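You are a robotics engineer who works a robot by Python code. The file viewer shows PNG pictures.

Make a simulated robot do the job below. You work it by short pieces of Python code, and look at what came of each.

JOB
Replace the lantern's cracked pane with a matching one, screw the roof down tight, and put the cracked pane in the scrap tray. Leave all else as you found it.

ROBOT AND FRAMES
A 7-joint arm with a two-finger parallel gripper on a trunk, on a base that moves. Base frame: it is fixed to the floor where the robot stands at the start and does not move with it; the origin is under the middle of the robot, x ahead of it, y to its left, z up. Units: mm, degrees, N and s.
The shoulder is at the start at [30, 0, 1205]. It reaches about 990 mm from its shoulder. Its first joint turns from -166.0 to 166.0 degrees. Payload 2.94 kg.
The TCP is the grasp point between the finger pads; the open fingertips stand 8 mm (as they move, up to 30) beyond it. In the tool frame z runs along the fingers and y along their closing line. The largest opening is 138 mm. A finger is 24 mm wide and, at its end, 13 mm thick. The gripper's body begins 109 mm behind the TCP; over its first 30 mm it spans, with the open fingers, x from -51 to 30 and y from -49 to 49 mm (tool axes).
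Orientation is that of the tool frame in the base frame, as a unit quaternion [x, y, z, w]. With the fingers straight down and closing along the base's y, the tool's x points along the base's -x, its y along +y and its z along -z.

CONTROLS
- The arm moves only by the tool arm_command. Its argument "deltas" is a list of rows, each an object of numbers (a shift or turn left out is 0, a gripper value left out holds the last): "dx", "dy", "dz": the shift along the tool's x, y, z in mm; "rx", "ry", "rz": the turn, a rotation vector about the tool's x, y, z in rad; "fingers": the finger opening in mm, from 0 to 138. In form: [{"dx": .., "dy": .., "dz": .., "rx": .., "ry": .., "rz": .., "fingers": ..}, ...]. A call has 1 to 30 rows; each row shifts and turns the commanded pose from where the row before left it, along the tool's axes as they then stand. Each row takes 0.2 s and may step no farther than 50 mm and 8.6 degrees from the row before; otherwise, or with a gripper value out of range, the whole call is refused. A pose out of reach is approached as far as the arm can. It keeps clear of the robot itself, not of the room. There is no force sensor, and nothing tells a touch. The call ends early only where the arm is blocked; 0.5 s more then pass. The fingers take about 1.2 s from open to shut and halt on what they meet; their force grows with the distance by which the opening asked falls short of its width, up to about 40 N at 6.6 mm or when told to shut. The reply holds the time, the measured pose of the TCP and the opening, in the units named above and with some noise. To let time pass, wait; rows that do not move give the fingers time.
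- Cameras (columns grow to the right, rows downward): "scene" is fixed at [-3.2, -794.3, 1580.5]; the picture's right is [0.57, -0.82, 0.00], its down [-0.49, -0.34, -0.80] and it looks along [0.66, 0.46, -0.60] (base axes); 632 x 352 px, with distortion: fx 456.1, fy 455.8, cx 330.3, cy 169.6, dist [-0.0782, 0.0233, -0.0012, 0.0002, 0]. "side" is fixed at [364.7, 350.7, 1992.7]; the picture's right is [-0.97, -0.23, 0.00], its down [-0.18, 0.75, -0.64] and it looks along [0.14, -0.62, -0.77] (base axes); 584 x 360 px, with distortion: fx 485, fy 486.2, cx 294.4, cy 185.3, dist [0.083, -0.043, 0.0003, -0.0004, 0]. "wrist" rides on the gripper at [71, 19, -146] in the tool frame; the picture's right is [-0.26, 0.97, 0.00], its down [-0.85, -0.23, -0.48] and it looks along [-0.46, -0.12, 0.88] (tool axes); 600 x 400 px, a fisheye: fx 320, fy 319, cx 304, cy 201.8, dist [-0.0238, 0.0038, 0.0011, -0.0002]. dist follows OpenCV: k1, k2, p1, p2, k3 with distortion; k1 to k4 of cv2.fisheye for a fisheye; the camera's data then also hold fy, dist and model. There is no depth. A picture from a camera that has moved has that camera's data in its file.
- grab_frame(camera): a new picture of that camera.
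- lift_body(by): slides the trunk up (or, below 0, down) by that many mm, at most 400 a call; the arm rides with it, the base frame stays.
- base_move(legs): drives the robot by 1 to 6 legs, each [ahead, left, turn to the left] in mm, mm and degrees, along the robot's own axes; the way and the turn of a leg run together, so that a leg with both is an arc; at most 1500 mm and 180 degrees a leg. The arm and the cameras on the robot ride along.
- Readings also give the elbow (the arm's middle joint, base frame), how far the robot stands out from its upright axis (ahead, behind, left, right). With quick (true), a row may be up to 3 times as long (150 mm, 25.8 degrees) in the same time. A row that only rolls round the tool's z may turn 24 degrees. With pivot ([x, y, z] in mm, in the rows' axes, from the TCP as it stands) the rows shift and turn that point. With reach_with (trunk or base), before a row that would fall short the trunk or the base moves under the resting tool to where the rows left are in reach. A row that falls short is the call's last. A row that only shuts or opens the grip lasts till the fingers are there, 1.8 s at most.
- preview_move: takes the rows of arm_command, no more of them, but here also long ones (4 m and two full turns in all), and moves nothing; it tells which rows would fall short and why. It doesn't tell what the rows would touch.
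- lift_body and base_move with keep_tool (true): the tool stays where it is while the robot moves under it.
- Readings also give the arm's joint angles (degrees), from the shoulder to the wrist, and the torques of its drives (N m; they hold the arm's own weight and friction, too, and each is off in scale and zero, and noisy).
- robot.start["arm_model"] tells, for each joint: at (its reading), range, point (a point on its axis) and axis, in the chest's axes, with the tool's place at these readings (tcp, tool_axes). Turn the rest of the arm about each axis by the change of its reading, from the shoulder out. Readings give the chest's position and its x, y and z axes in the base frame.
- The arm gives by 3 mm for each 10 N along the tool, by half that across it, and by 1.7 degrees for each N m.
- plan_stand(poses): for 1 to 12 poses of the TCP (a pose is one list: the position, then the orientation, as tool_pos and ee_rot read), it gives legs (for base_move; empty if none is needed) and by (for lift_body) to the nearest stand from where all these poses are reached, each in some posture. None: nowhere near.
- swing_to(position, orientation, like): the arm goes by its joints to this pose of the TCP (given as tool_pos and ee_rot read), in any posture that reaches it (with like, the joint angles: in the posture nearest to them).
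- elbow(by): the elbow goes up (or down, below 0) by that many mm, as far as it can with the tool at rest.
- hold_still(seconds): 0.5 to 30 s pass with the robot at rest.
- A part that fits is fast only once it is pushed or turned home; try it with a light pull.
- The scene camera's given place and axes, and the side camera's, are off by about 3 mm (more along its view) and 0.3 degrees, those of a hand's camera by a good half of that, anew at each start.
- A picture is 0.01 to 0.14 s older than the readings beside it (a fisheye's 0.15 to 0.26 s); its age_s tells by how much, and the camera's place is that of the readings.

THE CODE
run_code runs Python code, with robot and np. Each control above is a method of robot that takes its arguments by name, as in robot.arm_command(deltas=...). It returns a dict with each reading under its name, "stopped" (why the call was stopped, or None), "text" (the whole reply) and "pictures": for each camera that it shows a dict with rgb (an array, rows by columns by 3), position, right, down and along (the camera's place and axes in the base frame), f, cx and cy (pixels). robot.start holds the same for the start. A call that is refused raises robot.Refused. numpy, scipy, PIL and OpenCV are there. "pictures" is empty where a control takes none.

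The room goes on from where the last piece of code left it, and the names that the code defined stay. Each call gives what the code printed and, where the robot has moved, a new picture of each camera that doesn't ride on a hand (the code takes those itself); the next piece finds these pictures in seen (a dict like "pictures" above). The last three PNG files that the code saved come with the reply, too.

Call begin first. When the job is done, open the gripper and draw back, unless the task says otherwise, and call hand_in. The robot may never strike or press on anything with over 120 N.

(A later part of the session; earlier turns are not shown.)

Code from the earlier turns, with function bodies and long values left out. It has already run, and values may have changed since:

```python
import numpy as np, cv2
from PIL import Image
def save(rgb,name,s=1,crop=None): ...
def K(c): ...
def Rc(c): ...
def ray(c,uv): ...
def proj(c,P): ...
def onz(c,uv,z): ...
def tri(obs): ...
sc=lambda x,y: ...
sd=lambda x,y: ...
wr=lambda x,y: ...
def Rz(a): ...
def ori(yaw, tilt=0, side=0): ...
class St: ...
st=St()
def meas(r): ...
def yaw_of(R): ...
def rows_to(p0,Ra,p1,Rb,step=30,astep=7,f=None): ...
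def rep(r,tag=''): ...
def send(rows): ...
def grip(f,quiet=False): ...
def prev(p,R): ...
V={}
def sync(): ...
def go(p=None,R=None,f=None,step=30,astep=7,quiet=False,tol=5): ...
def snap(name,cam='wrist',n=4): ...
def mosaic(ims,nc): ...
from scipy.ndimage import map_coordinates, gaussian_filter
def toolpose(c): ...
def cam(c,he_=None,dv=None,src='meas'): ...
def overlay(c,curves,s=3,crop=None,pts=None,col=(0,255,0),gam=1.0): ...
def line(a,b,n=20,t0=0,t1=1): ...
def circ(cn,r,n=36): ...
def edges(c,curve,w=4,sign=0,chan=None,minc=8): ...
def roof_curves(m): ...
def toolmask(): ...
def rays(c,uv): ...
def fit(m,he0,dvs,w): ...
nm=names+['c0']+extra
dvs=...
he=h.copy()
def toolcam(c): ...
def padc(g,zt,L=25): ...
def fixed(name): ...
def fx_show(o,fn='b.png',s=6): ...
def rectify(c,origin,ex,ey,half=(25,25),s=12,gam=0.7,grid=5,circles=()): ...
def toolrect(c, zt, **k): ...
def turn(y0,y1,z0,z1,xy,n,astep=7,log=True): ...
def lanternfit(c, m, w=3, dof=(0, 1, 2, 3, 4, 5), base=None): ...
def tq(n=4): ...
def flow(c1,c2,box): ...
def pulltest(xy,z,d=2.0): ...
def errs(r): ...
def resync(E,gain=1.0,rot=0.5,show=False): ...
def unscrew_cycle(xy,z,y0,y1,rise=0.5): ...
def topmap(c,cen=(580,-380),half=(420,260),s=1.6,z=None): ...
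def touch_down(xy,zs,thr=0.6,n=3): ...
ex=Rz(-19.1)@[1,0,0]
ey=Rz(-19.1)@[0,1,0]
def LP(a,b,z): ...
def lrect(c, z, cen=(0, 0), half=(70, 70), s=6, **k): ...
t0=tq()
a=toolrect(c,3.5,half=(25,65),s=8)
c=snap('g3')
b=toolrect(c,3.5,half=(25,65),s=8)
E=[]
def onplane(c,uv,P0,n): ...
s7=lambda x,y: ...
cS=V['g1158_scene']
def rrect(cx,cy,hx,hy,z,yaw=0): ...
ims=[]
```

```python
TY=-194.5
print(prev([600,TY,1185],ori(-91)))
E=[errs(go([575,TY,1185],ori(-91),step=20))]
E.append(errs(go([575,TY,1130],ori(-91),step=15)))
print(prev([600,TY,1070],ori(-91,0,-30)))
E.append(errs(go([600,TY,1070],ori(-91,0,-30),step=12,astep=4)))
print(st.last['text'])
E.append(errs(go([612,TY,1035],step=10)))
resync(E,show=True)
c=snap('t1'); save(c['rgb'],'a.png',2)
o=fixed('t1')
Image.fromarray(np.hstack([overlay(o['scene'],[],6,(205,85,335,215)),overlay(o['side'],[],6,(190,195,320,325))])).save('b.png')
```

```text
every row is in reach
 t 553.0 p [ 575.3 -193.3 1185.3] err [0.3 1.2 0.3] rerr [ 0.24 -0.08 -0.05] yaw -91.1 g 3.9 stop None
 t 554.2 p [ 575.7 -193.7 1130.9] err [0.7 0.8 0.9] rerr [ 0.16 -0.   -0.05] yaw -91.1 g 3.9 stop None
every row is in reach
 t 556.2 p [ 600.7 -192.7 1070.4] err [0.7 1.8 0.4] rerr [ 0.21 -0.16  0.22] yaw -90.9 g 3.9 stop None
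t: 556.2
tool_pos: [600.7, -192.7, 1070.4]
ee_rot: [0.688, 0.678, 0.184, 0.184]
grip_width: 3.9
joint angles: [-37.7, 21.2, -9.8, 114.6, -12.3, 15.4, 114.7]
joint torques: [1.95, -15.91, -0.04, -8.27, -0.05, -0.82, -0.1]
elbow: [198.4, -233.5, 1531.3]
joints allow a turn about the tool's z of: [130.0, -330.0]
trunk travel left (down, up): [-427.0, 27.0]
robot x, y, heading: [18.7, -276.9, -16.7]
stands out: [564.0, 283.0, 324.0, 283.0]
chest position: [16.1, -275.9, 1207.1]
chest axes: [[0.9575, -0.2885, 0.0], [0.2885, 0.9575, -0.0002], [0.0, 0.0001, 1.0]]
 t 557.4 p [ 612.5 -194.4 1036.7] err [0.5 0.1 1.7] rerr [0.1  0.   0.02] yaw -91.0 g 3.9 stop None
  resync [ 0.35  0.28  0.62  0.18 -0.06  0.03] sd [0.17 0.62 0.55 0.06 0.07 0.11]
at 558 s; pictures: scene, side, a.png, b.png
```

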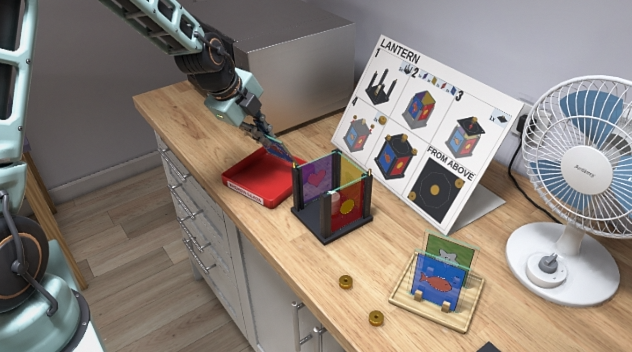

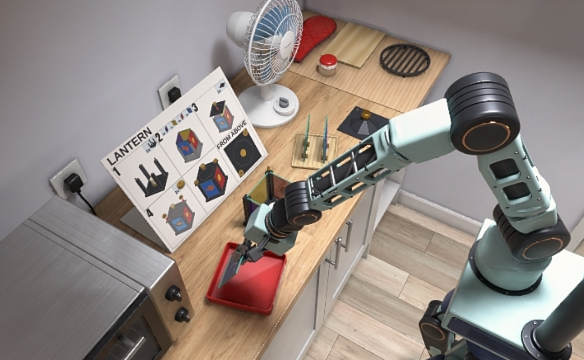

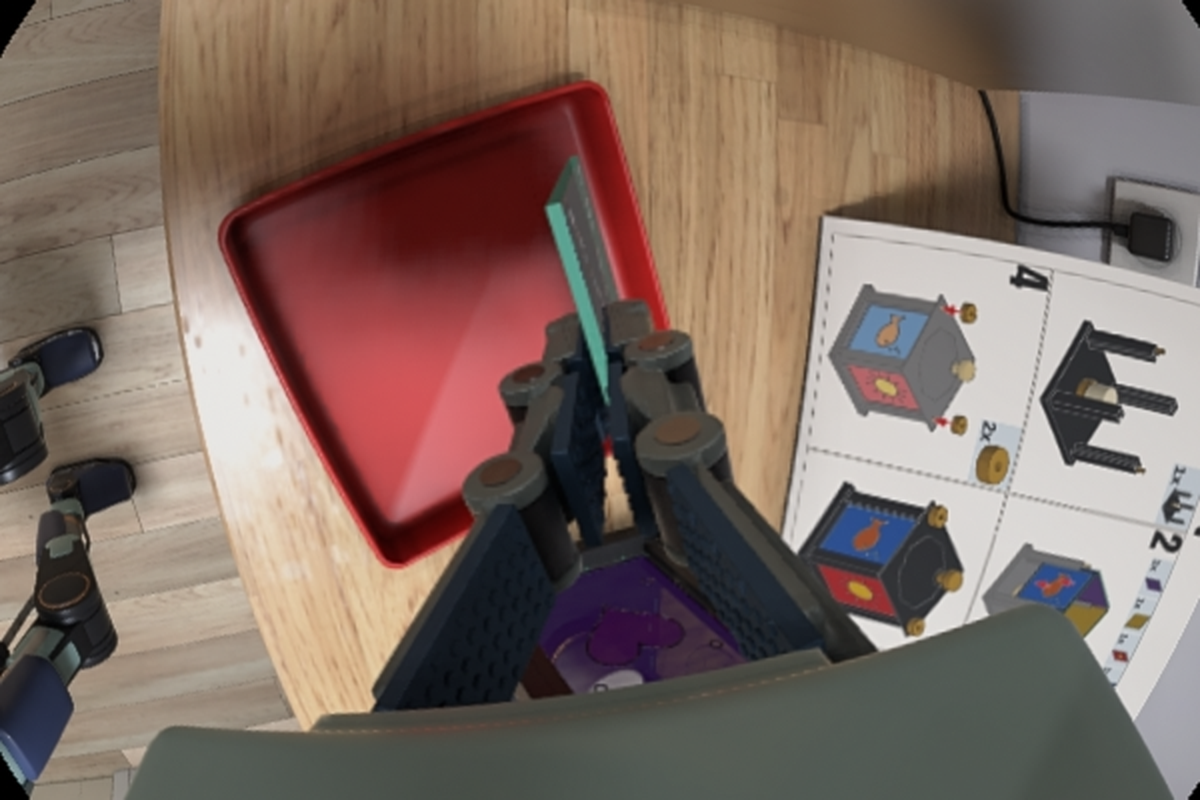

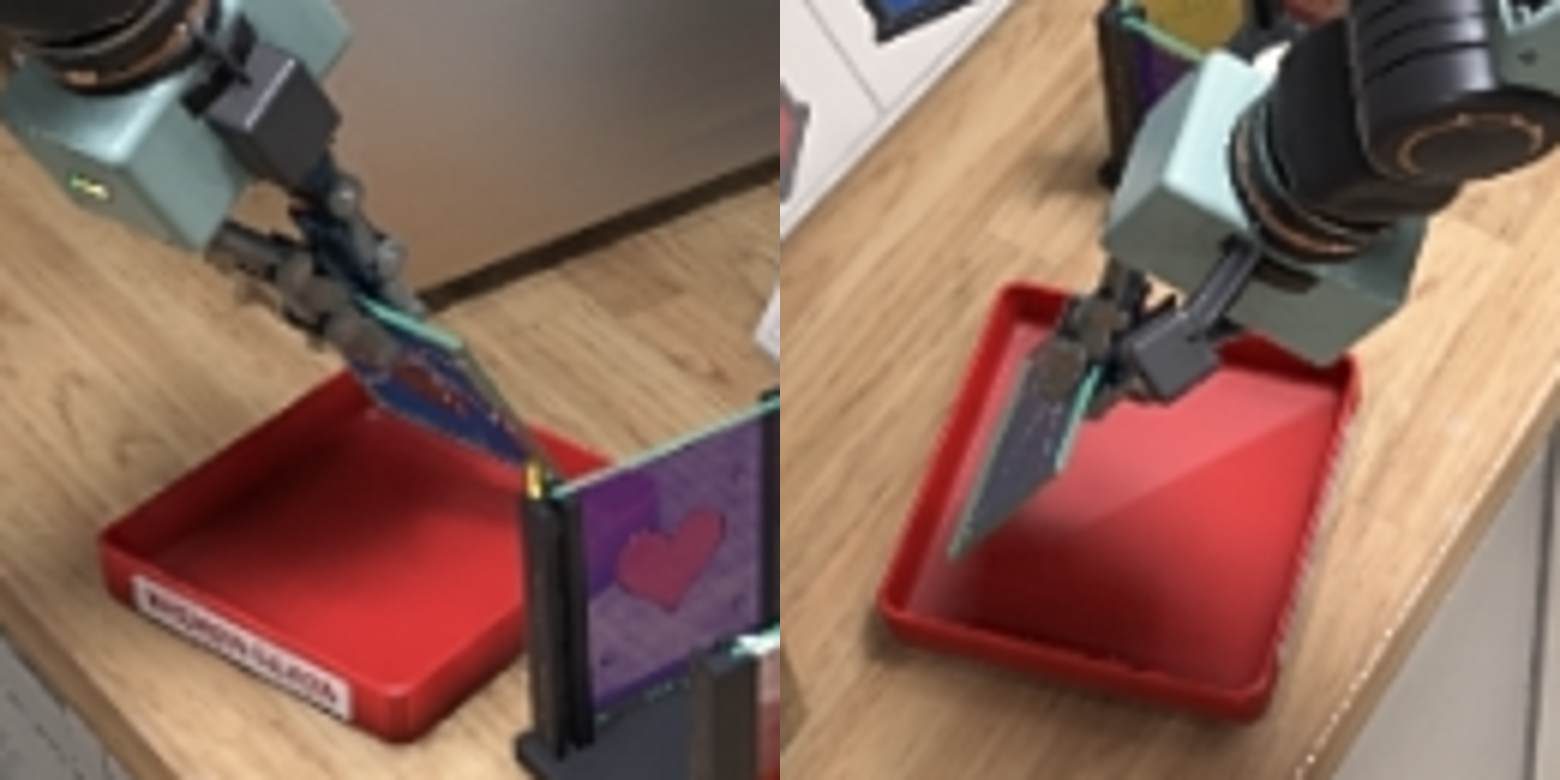

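```python
go([622,TY,1021],ori(-91,0,-30),step=4); go([623,TY,1017],step=2)
zT=touch_down([623,TY],[1015.5,1014.5,1013.5,1012.5,1011.5,1010.5,1009.5,1008.5],thr=0.7)
print(zT)
c=snap('t2')
Image.fromarray(overlay(cam(c,src='cmd'),rrect(611,-194.5,77.5,77.5,938,-1)+rrect(611,-194.5,75,75,913,-1),3,(80,10,380,300),gam=0.8)).save('a.png')
```

```text
t 559.4 p [ 622.7 -193.6 1020.5] err [ 0.7  0.9 -0.5] rerr [0.1  0.   0.02] yaw -91.0 g 3.9 stop None
 t 560.5 p [ 622.1 -193.3 1017.7] err [-0.9  1.2  0.7] rerr [0.1  0.   0.02] yaw -91.0 g 3.9 stop None
1015.5 [623.6, -193.2, 1016.4] [ 0.02  0.02  0.14 -0.34  0.04  0.01  0.03]
1014.5 [623.4, -193.0, 1014.7] [ 0.23  0.18 -0.22 -0.26  0.03 -0.02  0.07]
1013.5 [623.3, -193.0, 1014.4] [-0.15 -0.26 -0.14 -0.25  0.03 -0.01  0.03]
1012.5 [624.1, -193.4, 1012.5] [-0.    0.17  0.1  -0.23  0.04  0.03  0.05]
1011.5 [623.9, -193.3, 1012.5] [-0.27  0.31 -0.15  0.19  0.    0.09  0.05]
1010.5 [624.0, -193.4, 1012.2] [0.09 1.79 0.23 1.18 0.06 0.34 0.02]
1010.5
at 574 s; pictures: scene, side, a.png
```

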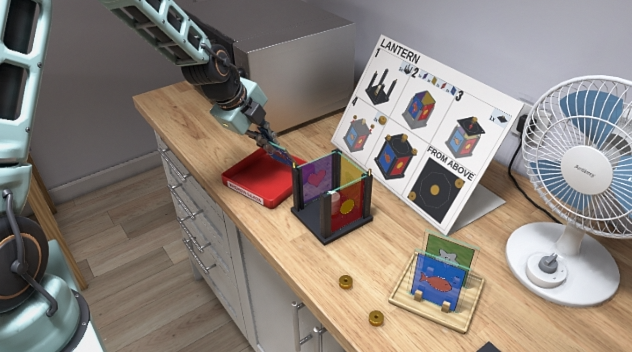

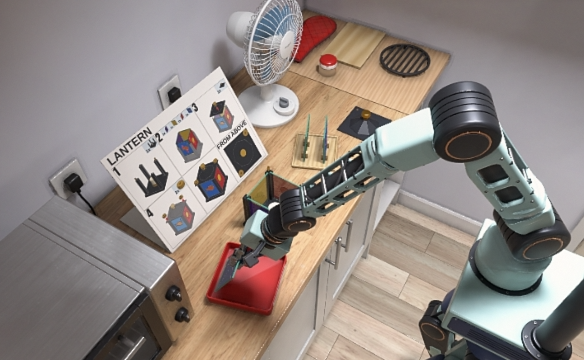

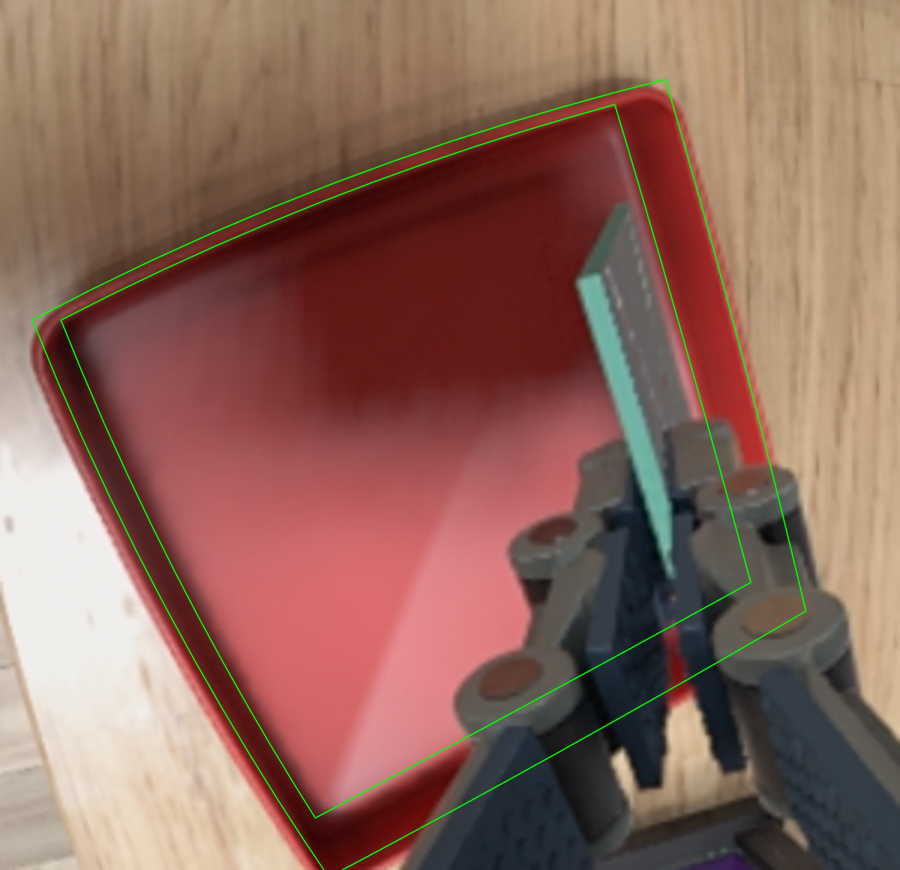

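```python
go([623,TY,1011.3],step=1,tol=7)
for f in (10,18,28,40,52): grip(f,quiet=True)
c=snap('t3'); o=fixed('t3')
Image.fromarray(np.hstack([overlay(o['scene'],[],6,(205,95,335,225)),overlay(o['side'],[],6,(190,195,320,325))])).save('b.png')
FX,FZ=678.5,912.0
def panemodel(phi,FX=FX):
    u=np.array([-np.cos(np.radians(phi)),0,np.sin(np.radians(phi))]); n=np.array([u[2],0,-u[0]])
    Fp=np.array([FX,TY,FZ])+4*n; v=Rz(-1)@[0,47.5,0]; u=Rz(-1)@u
    cs=[Fp-v,Fp+v,Fp+v+110*u,Fp-v+110*u,Fp-v]
    return [line(cs[i],cs[i+1],8) for i in range(4)]
Image.fromarray(overlay(cam(c,src='cmd'),panemodel(47),3,(80,10,380,300),gam=0.8)).save('a.png')
```

```text
t 574.2 p [ 623.2 -193.4 1011.4] err [0.2 1.1 0.1] rerr [ 0.11 -0.33 -0.06] yaw -91.1 g 3.9 stop None
at 578 s; pictures: scene, side, b.png, a.png
```

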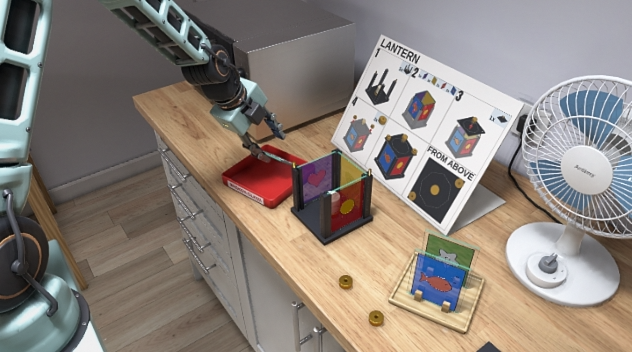

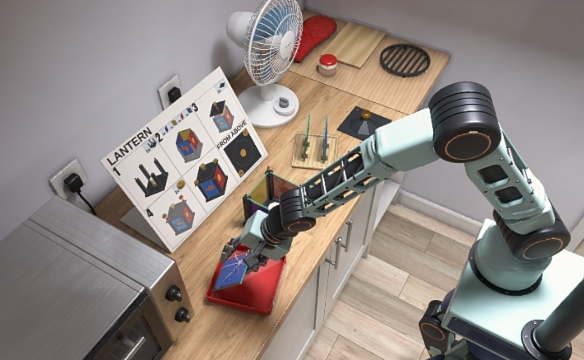

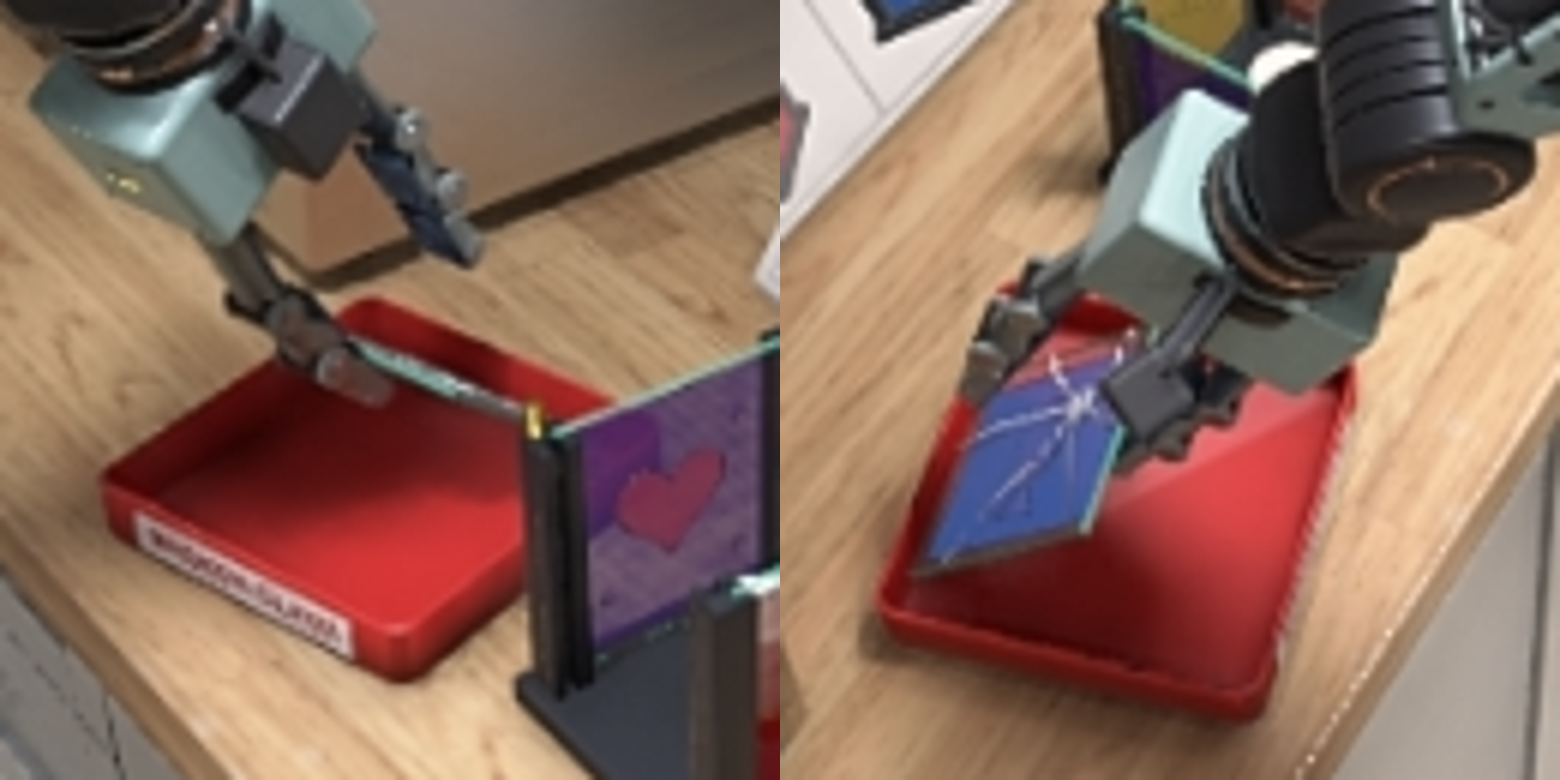

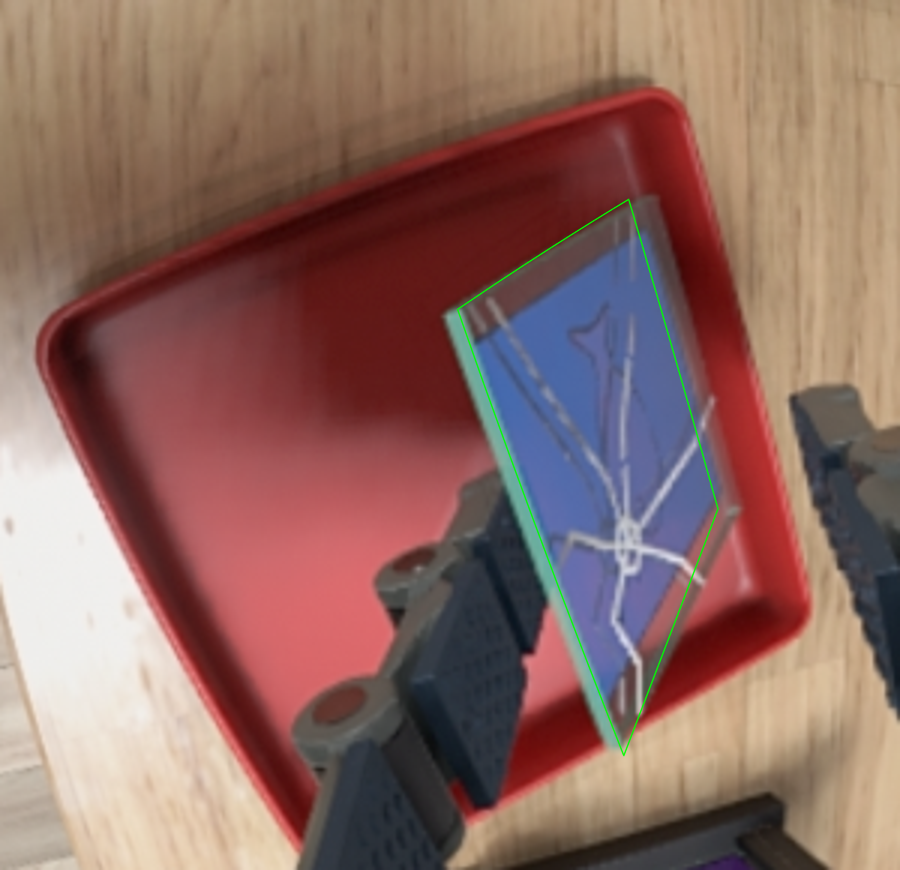

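```python
def arcpose(phi,d,th,FX=685.5,g=52,zt=27.5):
    ph,t=np.radians(phi),np.radians(th)
    Ed=np.array([FX-110*np.cos(ph),FZ+110*np.sin(ph)]); zt_=np.array([np.sin(t),-np.cos(t)]); yt=np.array([np.cos(t),np.sin(t)])
    T=Ed+d*zt_; P=T+g/2*yt-zt*zt_
    return np.array([P[0],TY,P[1]]),ori(-91,0,-th),T
print(arcpose(44.3,15.5,30)[0],st.p)
def path(poses,step=3,astep=2):
    rows=[];p,R=st.p,st.R
    for p1,R1 in poses:
        rows+=rows_to(p,R,np.array(p1,float),R1,step,astep); p,R=np.array(p1,float),R1
    r=send(rows); st.p,st.R=p,R; rep(r); return r
ps=[arcpose(ph,np.interp(ph,[10,44],[11,15.5]),np.interp(ph,[10,44],[20,30]))[:2] for ph in np.linspace(43,25,13)]
path(ps,step=4); c=snap('t4')
a=overlay(cam(c,src='cmd'),panemodel(25,685.5),2.5,(80,10,400,300),gam=0.8)
ps=[arcpose(ph,np.interp(ph,[10,44],[11,15.5]),np.interp(ph,[10,44],[20,30]))[:2] for ph in np.linspace(24,11,11)]
path(ps,step=4); c=snap('t5'); print(arcpose(11,11.1,20.3)[2])
b=overlay(cam(c,src='cmd'),panemodel(11,685.5),2.5,(80,10,400,300),gam=0.8)
Image.fromarray(np.hstack([a,b])).save('a.png')
o=fixed('t5')
Image.fromarray(np.hstack([overlay(o['scene'],[],6,(205,95,335,225)),overlay(o['side'],[],6,(190,195,320,325))])).save('b.png')
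```

```text
[ 623.29 -194.5  1012.22] [ 623.  -194.5 1011.3]
 t 580.9 p [ 603.1 -194.   981.7] err [-0.38  0.5  -0.75] rerr [ 0.32 -0.17 -0.09] yaw -91.2 g 52.4 stop None
 t 583.9 p [ 595.6 -192.8  957.6] err [-0.63  1.7   0.24] rerr [-0.22 -0.32 -0.11] yaw -91.0 g 52.2 stop None
[581.37 922.58]
at 584 s; pictures: scene, side, a.png, b.png
```

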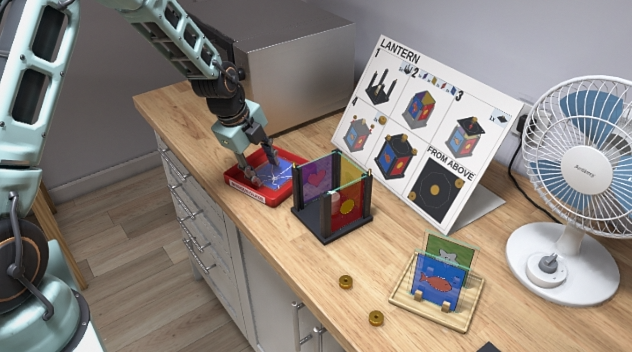

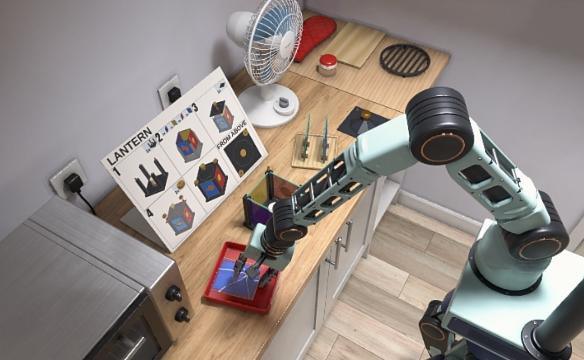

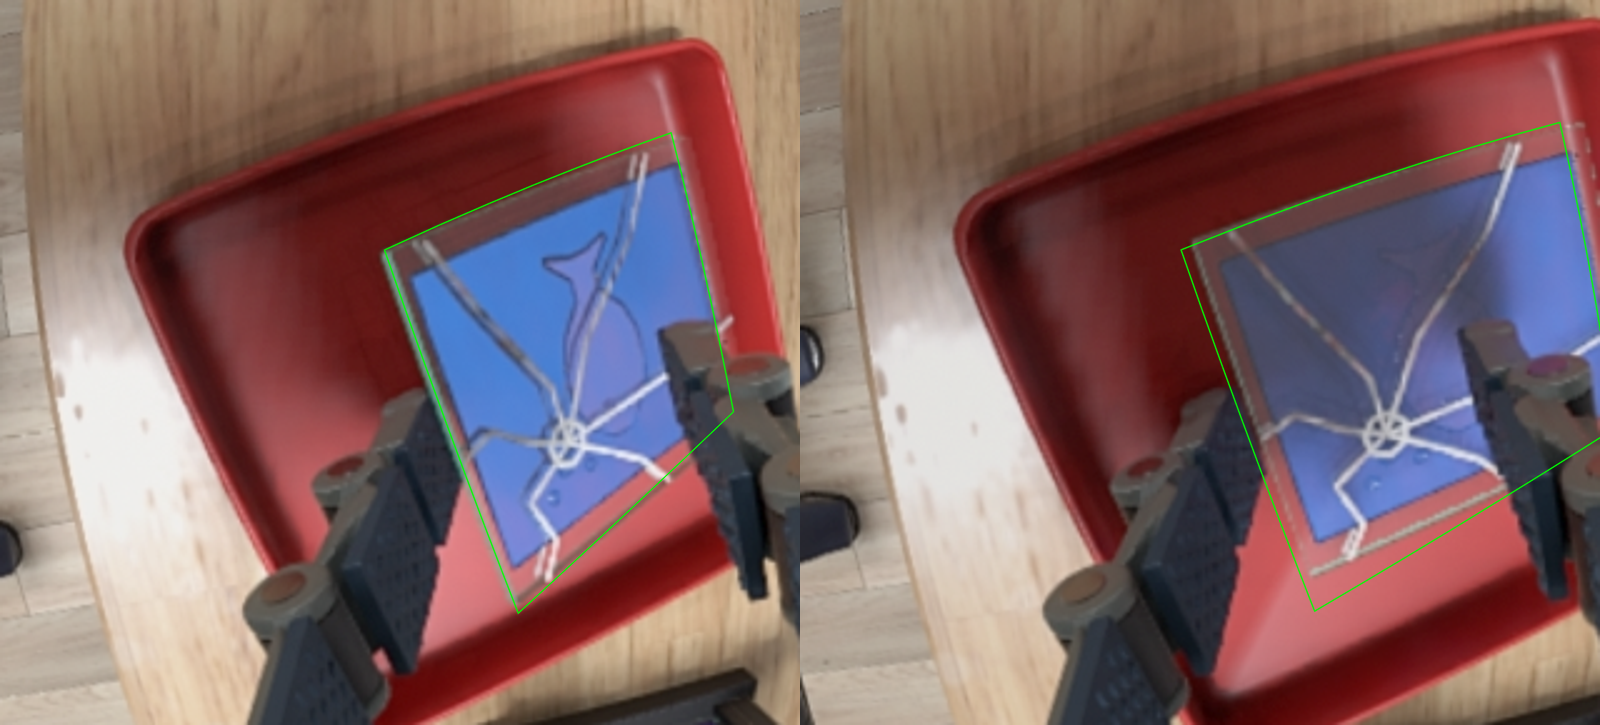

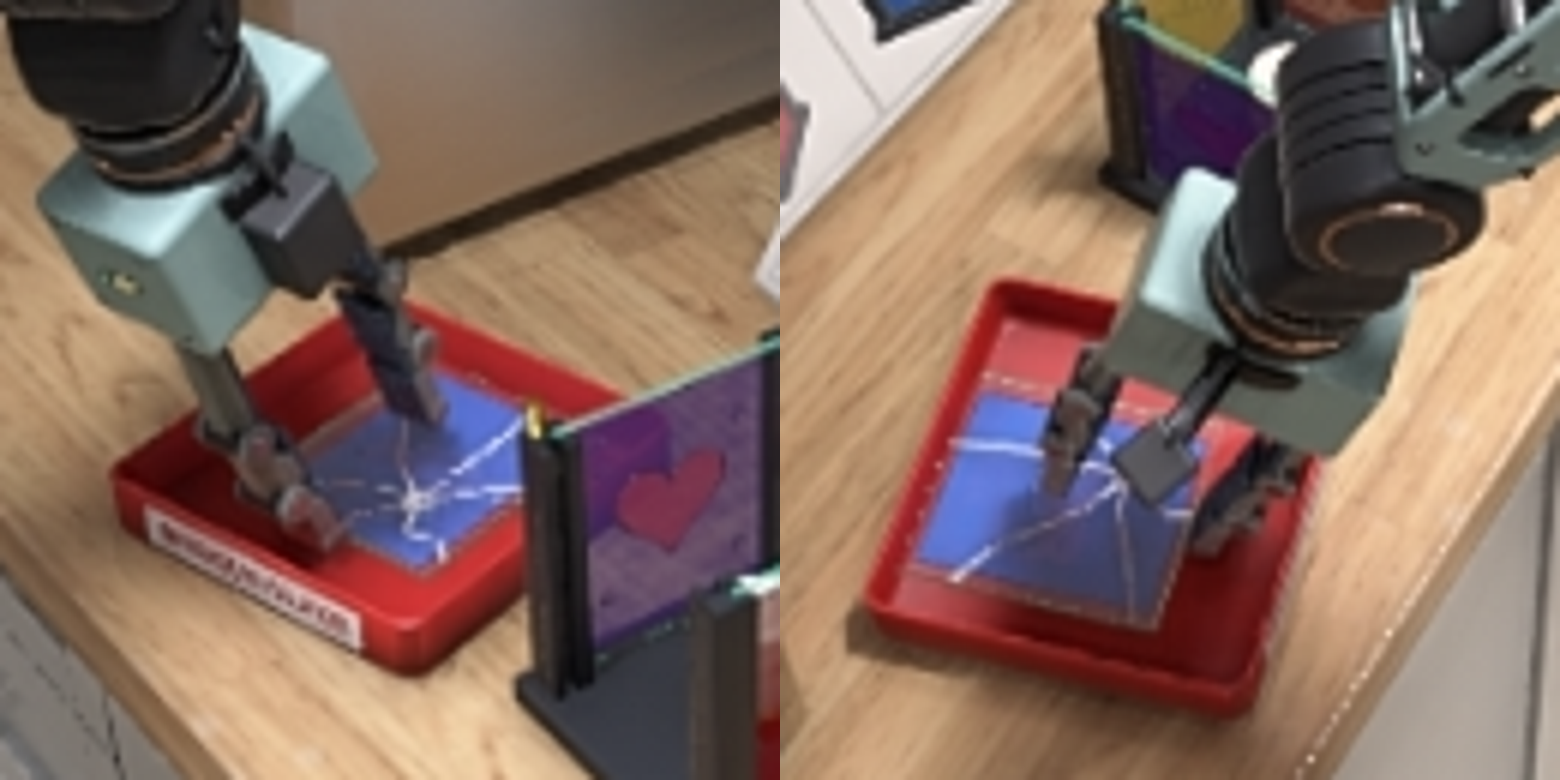

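```python
go(st.p-st.R[:,2]*40,step=8)
go([st.p[0],TY,1080],step=20)
E=[errs(go([585,TY,1120],ori(-91),step=20))]
grip(138); c=snap('t6'); a=overlay(cam(c,src='cmd'),rrect(611,-194.5,77.5,77.5,938,-1),3,(170,0,470,270),gam=0.8)
Image.fromarray(a).save('a.png')
E.append(errs(go([560,-300,1150],ori(-91))))
E.append(errs(go([520,-560,1150],ori(-85))))
E.append(errs(go([511,-655,1130],ori(-85))))
E.append(errs(go([511,-655,1075],ori(-85),step=15)))
resync(E[1:],show=True)
go([511,-655,1070],ori(-85),step=5)
c=snap('s1'); print(st.last['text'])
Image.fromarray(toolrect(c,1070-1025,half=(75,80),s=6)).save('b.png')
```

```text
t 585.8 p [ 583.9 -191.9  995.5] err [1.54 2.36 0.62] rerr [ 0.33 -0.07  0.07] yaw -91.1 g 52.5 stop None
 t 587.2 p [ 582.6 -193.2 1079.7] err [ 0.24  1.3  -0.3 ] rerr [0.25 0.01 0.06] yaw -91.0 g 52.1 stop None
 t 588.3 p [ 585.3 -193.2 1120.2] err [0.3 1.3 0.2] rerr [ 0.08 -0.08 -0.13] yaw -91.1 g 52.1 stop None
grip t 589.2 p [ 585.3 -193.2 1120.2] err [0.3 1.3 0.2] rerr [ 0.08 -0.08 -0.13] yaw -91.1 g 137.9 stop None
 t 591.0 p [ 559.3 -299.9 1150.2] err [-0.7  0.1  0.2] rerr [ 0.16 -0.16  0.03] yaw -91.0 g 137.9 stop None
 t 593.2 p [ 520.9 -557.9 1150.9] err [0.9 2.1 0.9] rerr [ 0.32  0.01 -0.22] yaw -85.2 g 137.9 stop None
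 t 594.4 p [ 509.9 -651.1 1128.1] err [-1.1  3.9 -1.9] rerr [ 0.32  0.01 -0.38] yaw -85.4 g 137.9 stop None
 t 595.5 p [ 511.5 -652.5 1072.8] err [ 0.5  2.5 -2.2] rerr [ 0.16  0.01 -0.38] yaw -85.4 g 137.9 stop None
  resync [-0.3   1.45 -0.95  0.24 -0.03 -0.24] sd [0.82 1.36 1.33 0.08 0.08 0.17]
 t 596.1 p [ 510.9 -654.5 1068.5] err [-0.1  0.5 -1.5] rerr [ 0.16  0.01 -0.38] yaw -85.4 g 137.9 stop None
t: 596.1
tool_pos: [510.9, -654.5, 1068.5]
ee_rot: [0.678, 0.735, 0.001, -0.001]
grip_width: 137.9
joint angles: [18.2, 41.3, -5.7, 73.2, 4.2, 65.8, 44.3]
joint torques: [1.23, -21.13, 0.08, -8.04, -0.04, -0.03, -0.08]
elbow: [256.6, -439.3, 1455.7]
joints allow a turn about the tool's z of: [150.0, -240.0]
trunk travel left (down, up): [-427.0, 27.0]
robot x, y, heading: [18.7, -276.9, -16.7]
stands out: [672.0, 283.0, 283.0, 283.0]
chest position: [16.0, -276.0, 1207.1]
chest axes: [[0.9575, -0.2885, 0.0], [0.2885, 0.9575, 0.0], [0.0, 0.0, 1.0]]
at 597 s; pictures: scene, side, a.png, b.png
```

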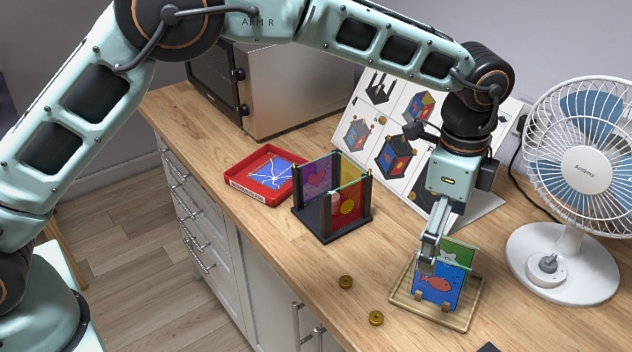

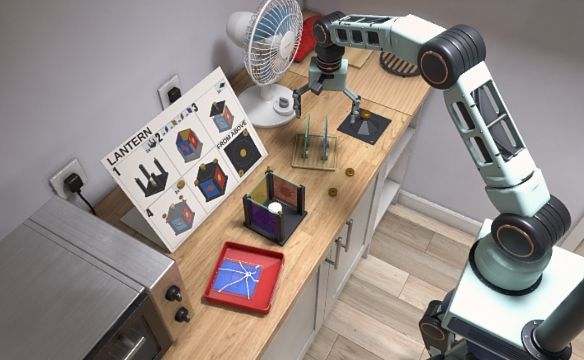

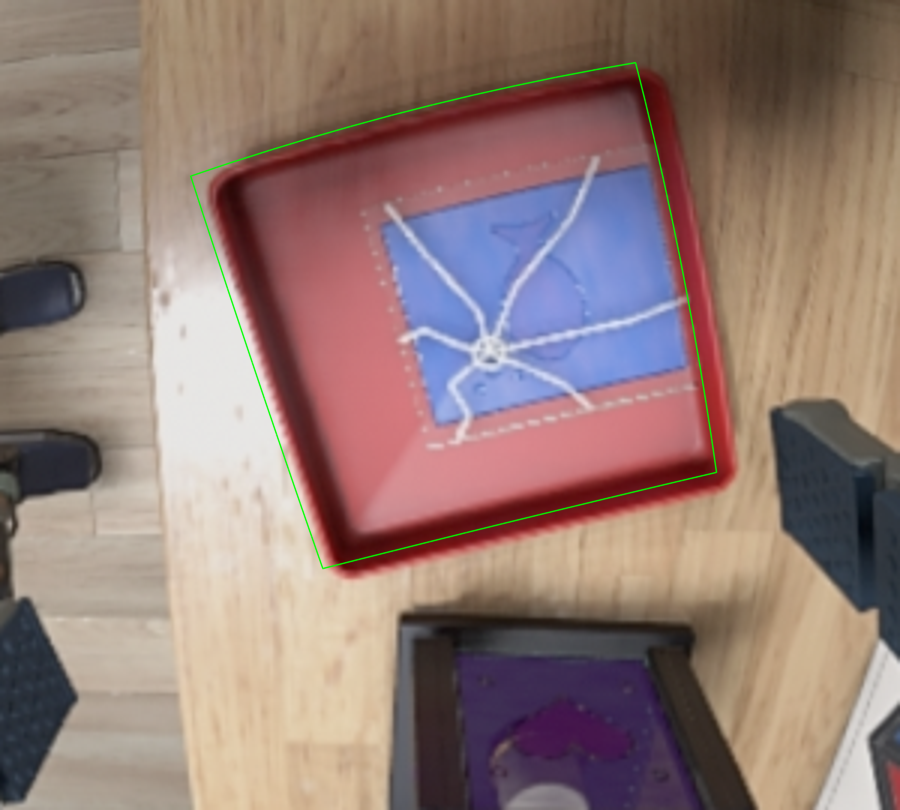

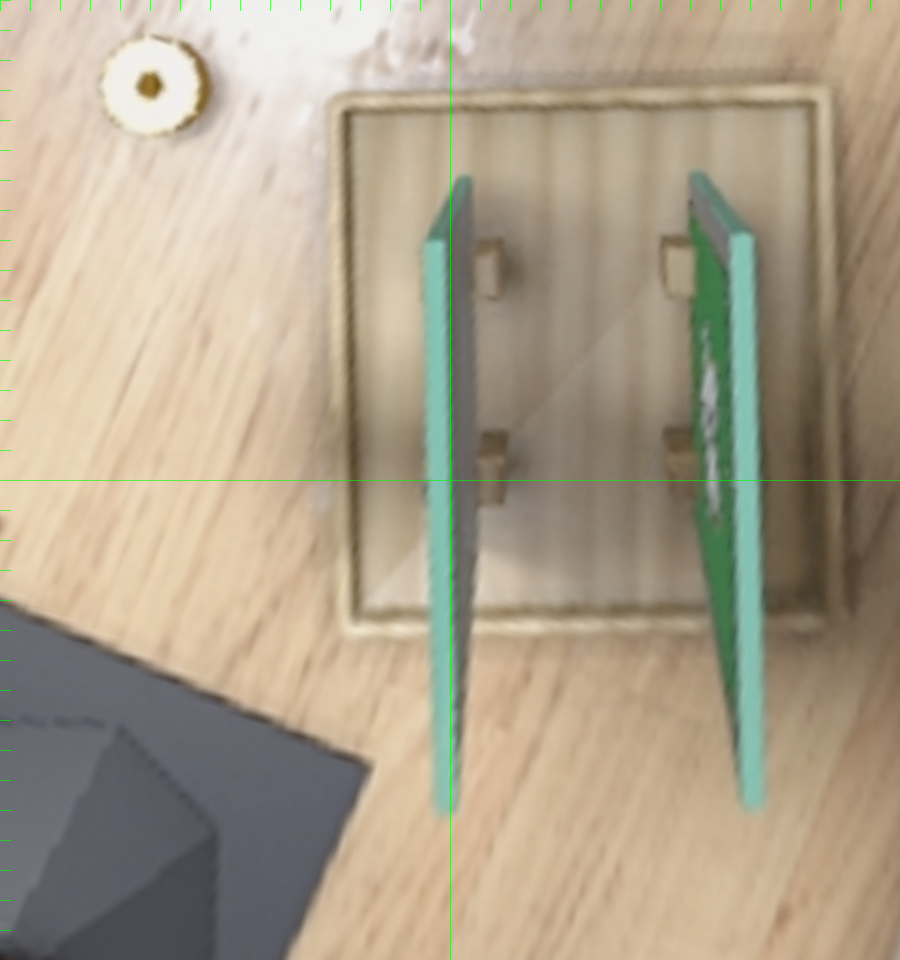

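```python
PS=np.array([510.0,-662.9])
grip(22)
E=[errs(go([*PS,1066],ori(-84.0),step=5))]
E.append(errs(go([*PS,1045],step=5)))
E.append(errs(go([*PS,1029.5],step=4)))
print(np.mean(E,0))
c=snap('s2')
a=toolrect(c,3.5,half=(25,65),s=8); b=toolrect(V['g1'],3.5,half=(25,65),s=8)
Image.fromarray(np.hstack([a,b])).save('a.png')
def greenline(c,zt,xs):
    out=[]
    tc=toolcam(c)
    for x in xs:
        ys=np.arange(-6,6,0.05); P=np.c_[np.full_like(ys,x),ys,np.full_like(ys,zt)]; uv=proj(tc,P)
        im=c['rgb'].astype(float); g=im[...,1]-im[...,0]
        pr=np.mean([map_coordinates(g,[proj(tc,P+[d,0,0])[:,1],proj(tc,P+[d,0,0])[:,0]],order=1) for d in np.linspace(-3,3,13)],0)
        k=pr>0.5*pr.max(); out.append((x,ys[k].mean().round(2),(k.sum()*0.05).round(2)))
    return out
print(greenline(c,3.5,[42,20,0,-20,-42])); print(greenline(V['g1'],3.5,[42,20,0,-20,-42])); print(greenline(V['g1158'],3.5,[42,20]))
```

```text
grip t 598.0 p [ 511.1 -654.6 1068.8] err [ 0.1  0.4 -1.2] rerr [-0.01  0.16  0.11] yaw -84.9 g 22.5 stop None
 t 598.9 p [ 510.7 -662.8 1067.7] err [0.7 0.1 1.7] rerr [0.16 0.01 0.  ] yaw -84.0 g 22.5 stop None
 t 600.2 p [ 510.9 -661.8 1046. ] err [0.9 1.1 1. ] rerr [ 0.16  0.01 -0.16] yaw -84.2 g 22.5 stop None
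 t 601.5 p [ 510.4 -663.2 1030.3] err [ 0.4 -0.3  0.8] rerr [ 0.16  0.01 -0.16] yaw -84.2 g 22.5 stop None
[ 0.47 -0.4   0.97  0.16  0.01 -0.11]
[(42, np.float64(0.1), np.float64(3.45)), (20, np.float64(0.07), np.float64(3.4)), (0, np.float64(0.05), np.float64(3.35)), (-20, np.float64(0.02), np.float64(3.2)), (-42, np.float64(-0.03), np.float64(3.0))]
[(42, np.float64(-0.0), np.float64(3.65)), (20, np.float64(-0.05), np.float64(3.45)), (0, np.float64(-0.18), np.float64(3.4)), (-20, np.float64(-0.3), np.float64(3.35)), (-42, np.float64(-0.63), np.float64(3.9))]
[(42, np.float64(0.12), np.float64(3.4)), (20, np.float64(0.02), np.float64(3.5))]
at 602 s; pictures: scene, side, a.png
```

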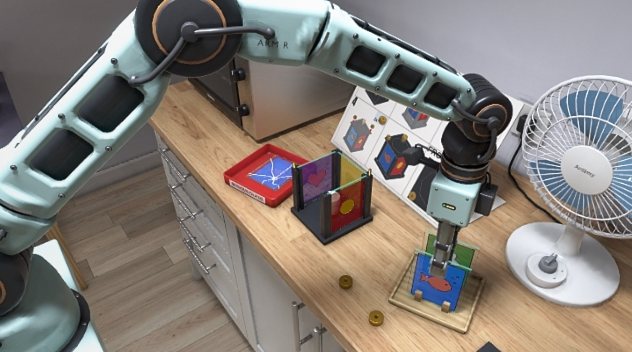

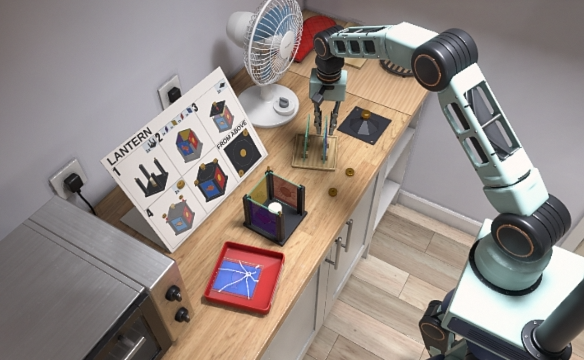

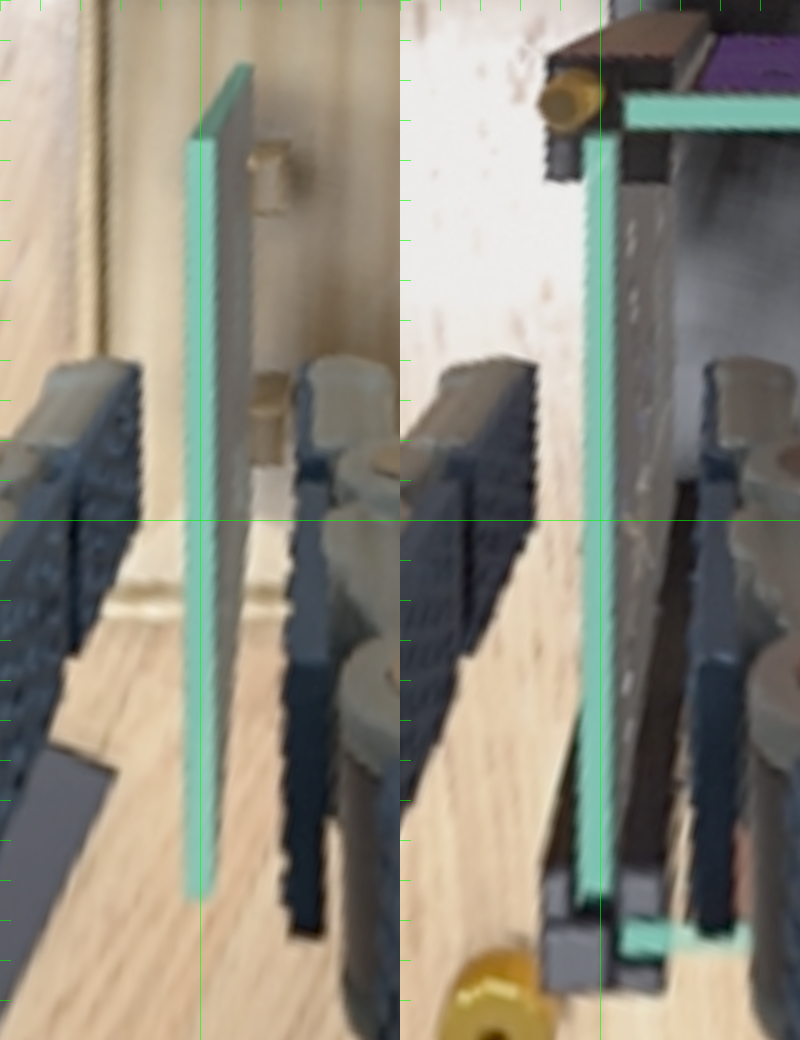

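```python
t0=tq(); r=grip(0); print(tq(3)-t0)
go([*PS,1034],step=2); print(tq(3)-t0)
go([*PS,1062],step=5); print(tq(3)-t0)
E=[errs(go([*PS,1185],step=20))]
c=snap('s3')
E.append(errs(go([525,-520,1185],ori(-97),step=20)))
E.append(errs(go(LP(-51.4,0,1185),ori(-109.4),step=20)))
E.append(errs(go(LP(-51.4,0,1172),step=5)))
E.append(errs(go(LP(-51.4,0,1164),step=4)))
resync(E[2:],gain=0.7,show=True)
go(LP(-51.4,0,1158),ori(-109.4),step=3)
c=snap('n1158'); fixed('n1158')
ims=[rectify(toolcam(V[k]),[0,0,124],[0,1,0],[-1,0,0],half=(30,70),s=8,gam=0.6) for k in ('g1158','n1158')]+[rectify(toolcam(V['s3']),[0,0,113.5],[0,1,0],[-1,0,0],half=(30,70),s=8,gam=0.6)]
Image.fromarray(np.hstack(ims)).save('a.png')
Image.fromarray(np.hstack([overlay(V[k+'_scene'],[],7,(275,90,385,220),gam=0.8) for k in ('g1158','n1158')])).save('b.png')
print(greenline(c,3.5,[42,20]))
```

```text
grip t 604.8 p [ 509.6 -662.5 1029.7] err [-0.4  0.4  0.2] rerr [ 0.14  0.33 -0.09] yaw -84.1 g 4.2 stop None
[-0.71 -0.43  0.34 -0.45  0.33 -0.35 -0.03]
 t 607.2 p [ 510.  -662.8 1034.9] err [0.  0.1 0.9] rerr [0.15 0.17 0.  ] yaw -84.0 g 4.2 stop None
[-0.29 -0.55 -0.   -0.47  0.06 -0.16  0.  ]
 t 610.3 p [ 509.7 -663.  1063.5] err [-0.3 -0.1  1.5] rerr [ 0.16  0.01 -0.09] yaw -84.1 g 4.2 stop None
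[ 0.03 -0.34  0.01 -0.48  0.   -0.04 -0.03]
 t 613.5 p [ 510.2 -663.  1186.4] err [ 0.2 -0.1  1.4] rerr [ 0.16  0.01 -0.09] yaw -84.1 g 4.2 stop None
 t 616.1 p [ 525.5 -519.7 1184.8] err [ 0.5  0.3 -0.2] rerr [-0.09 -0.08  0.03] yaw -97.0 g 4.2 stop None
 t 618.1 p [ 541.3 -371.6 1184.9] err [-0.9   0.74 -0.1 ] rerr [-0.25 -0.04  0.34] yaw -109.1 g 4.2 stop None
 t 619.0 p [ 542.2 -371.5 1172.1] err [0.   0.84 0.1 ] rerr [-0.09 -0.07  0.34] yaw -109.1 g 4.2 stop None
 t 619.7 p [ 541.  -372.7 1165.7] err [-1.2  -0.36  1.7 ] rerr [0.   0.   0.34] yaw -109.1 g 4.2 stop None
  resync [-0.9  -0.29  0.37 -0.12 -0.04  0.34] sd [0.51 0.54 0.81 0.1  0.03 0.  ]
 t 620.7 p [ 543.2 -371.6 1157.9] err [ 1.    0.74 -0.1 ] rerr [-0.19 -0.13 -0.14] yaw -109.5 g 4.2 stop None
[(42, np.float64(0.5), np.float64(3.35)), (20, np.float64(0.35), np.float64(3.45))]
at 621 s; pictures: scene, side, a.png, b.png
```

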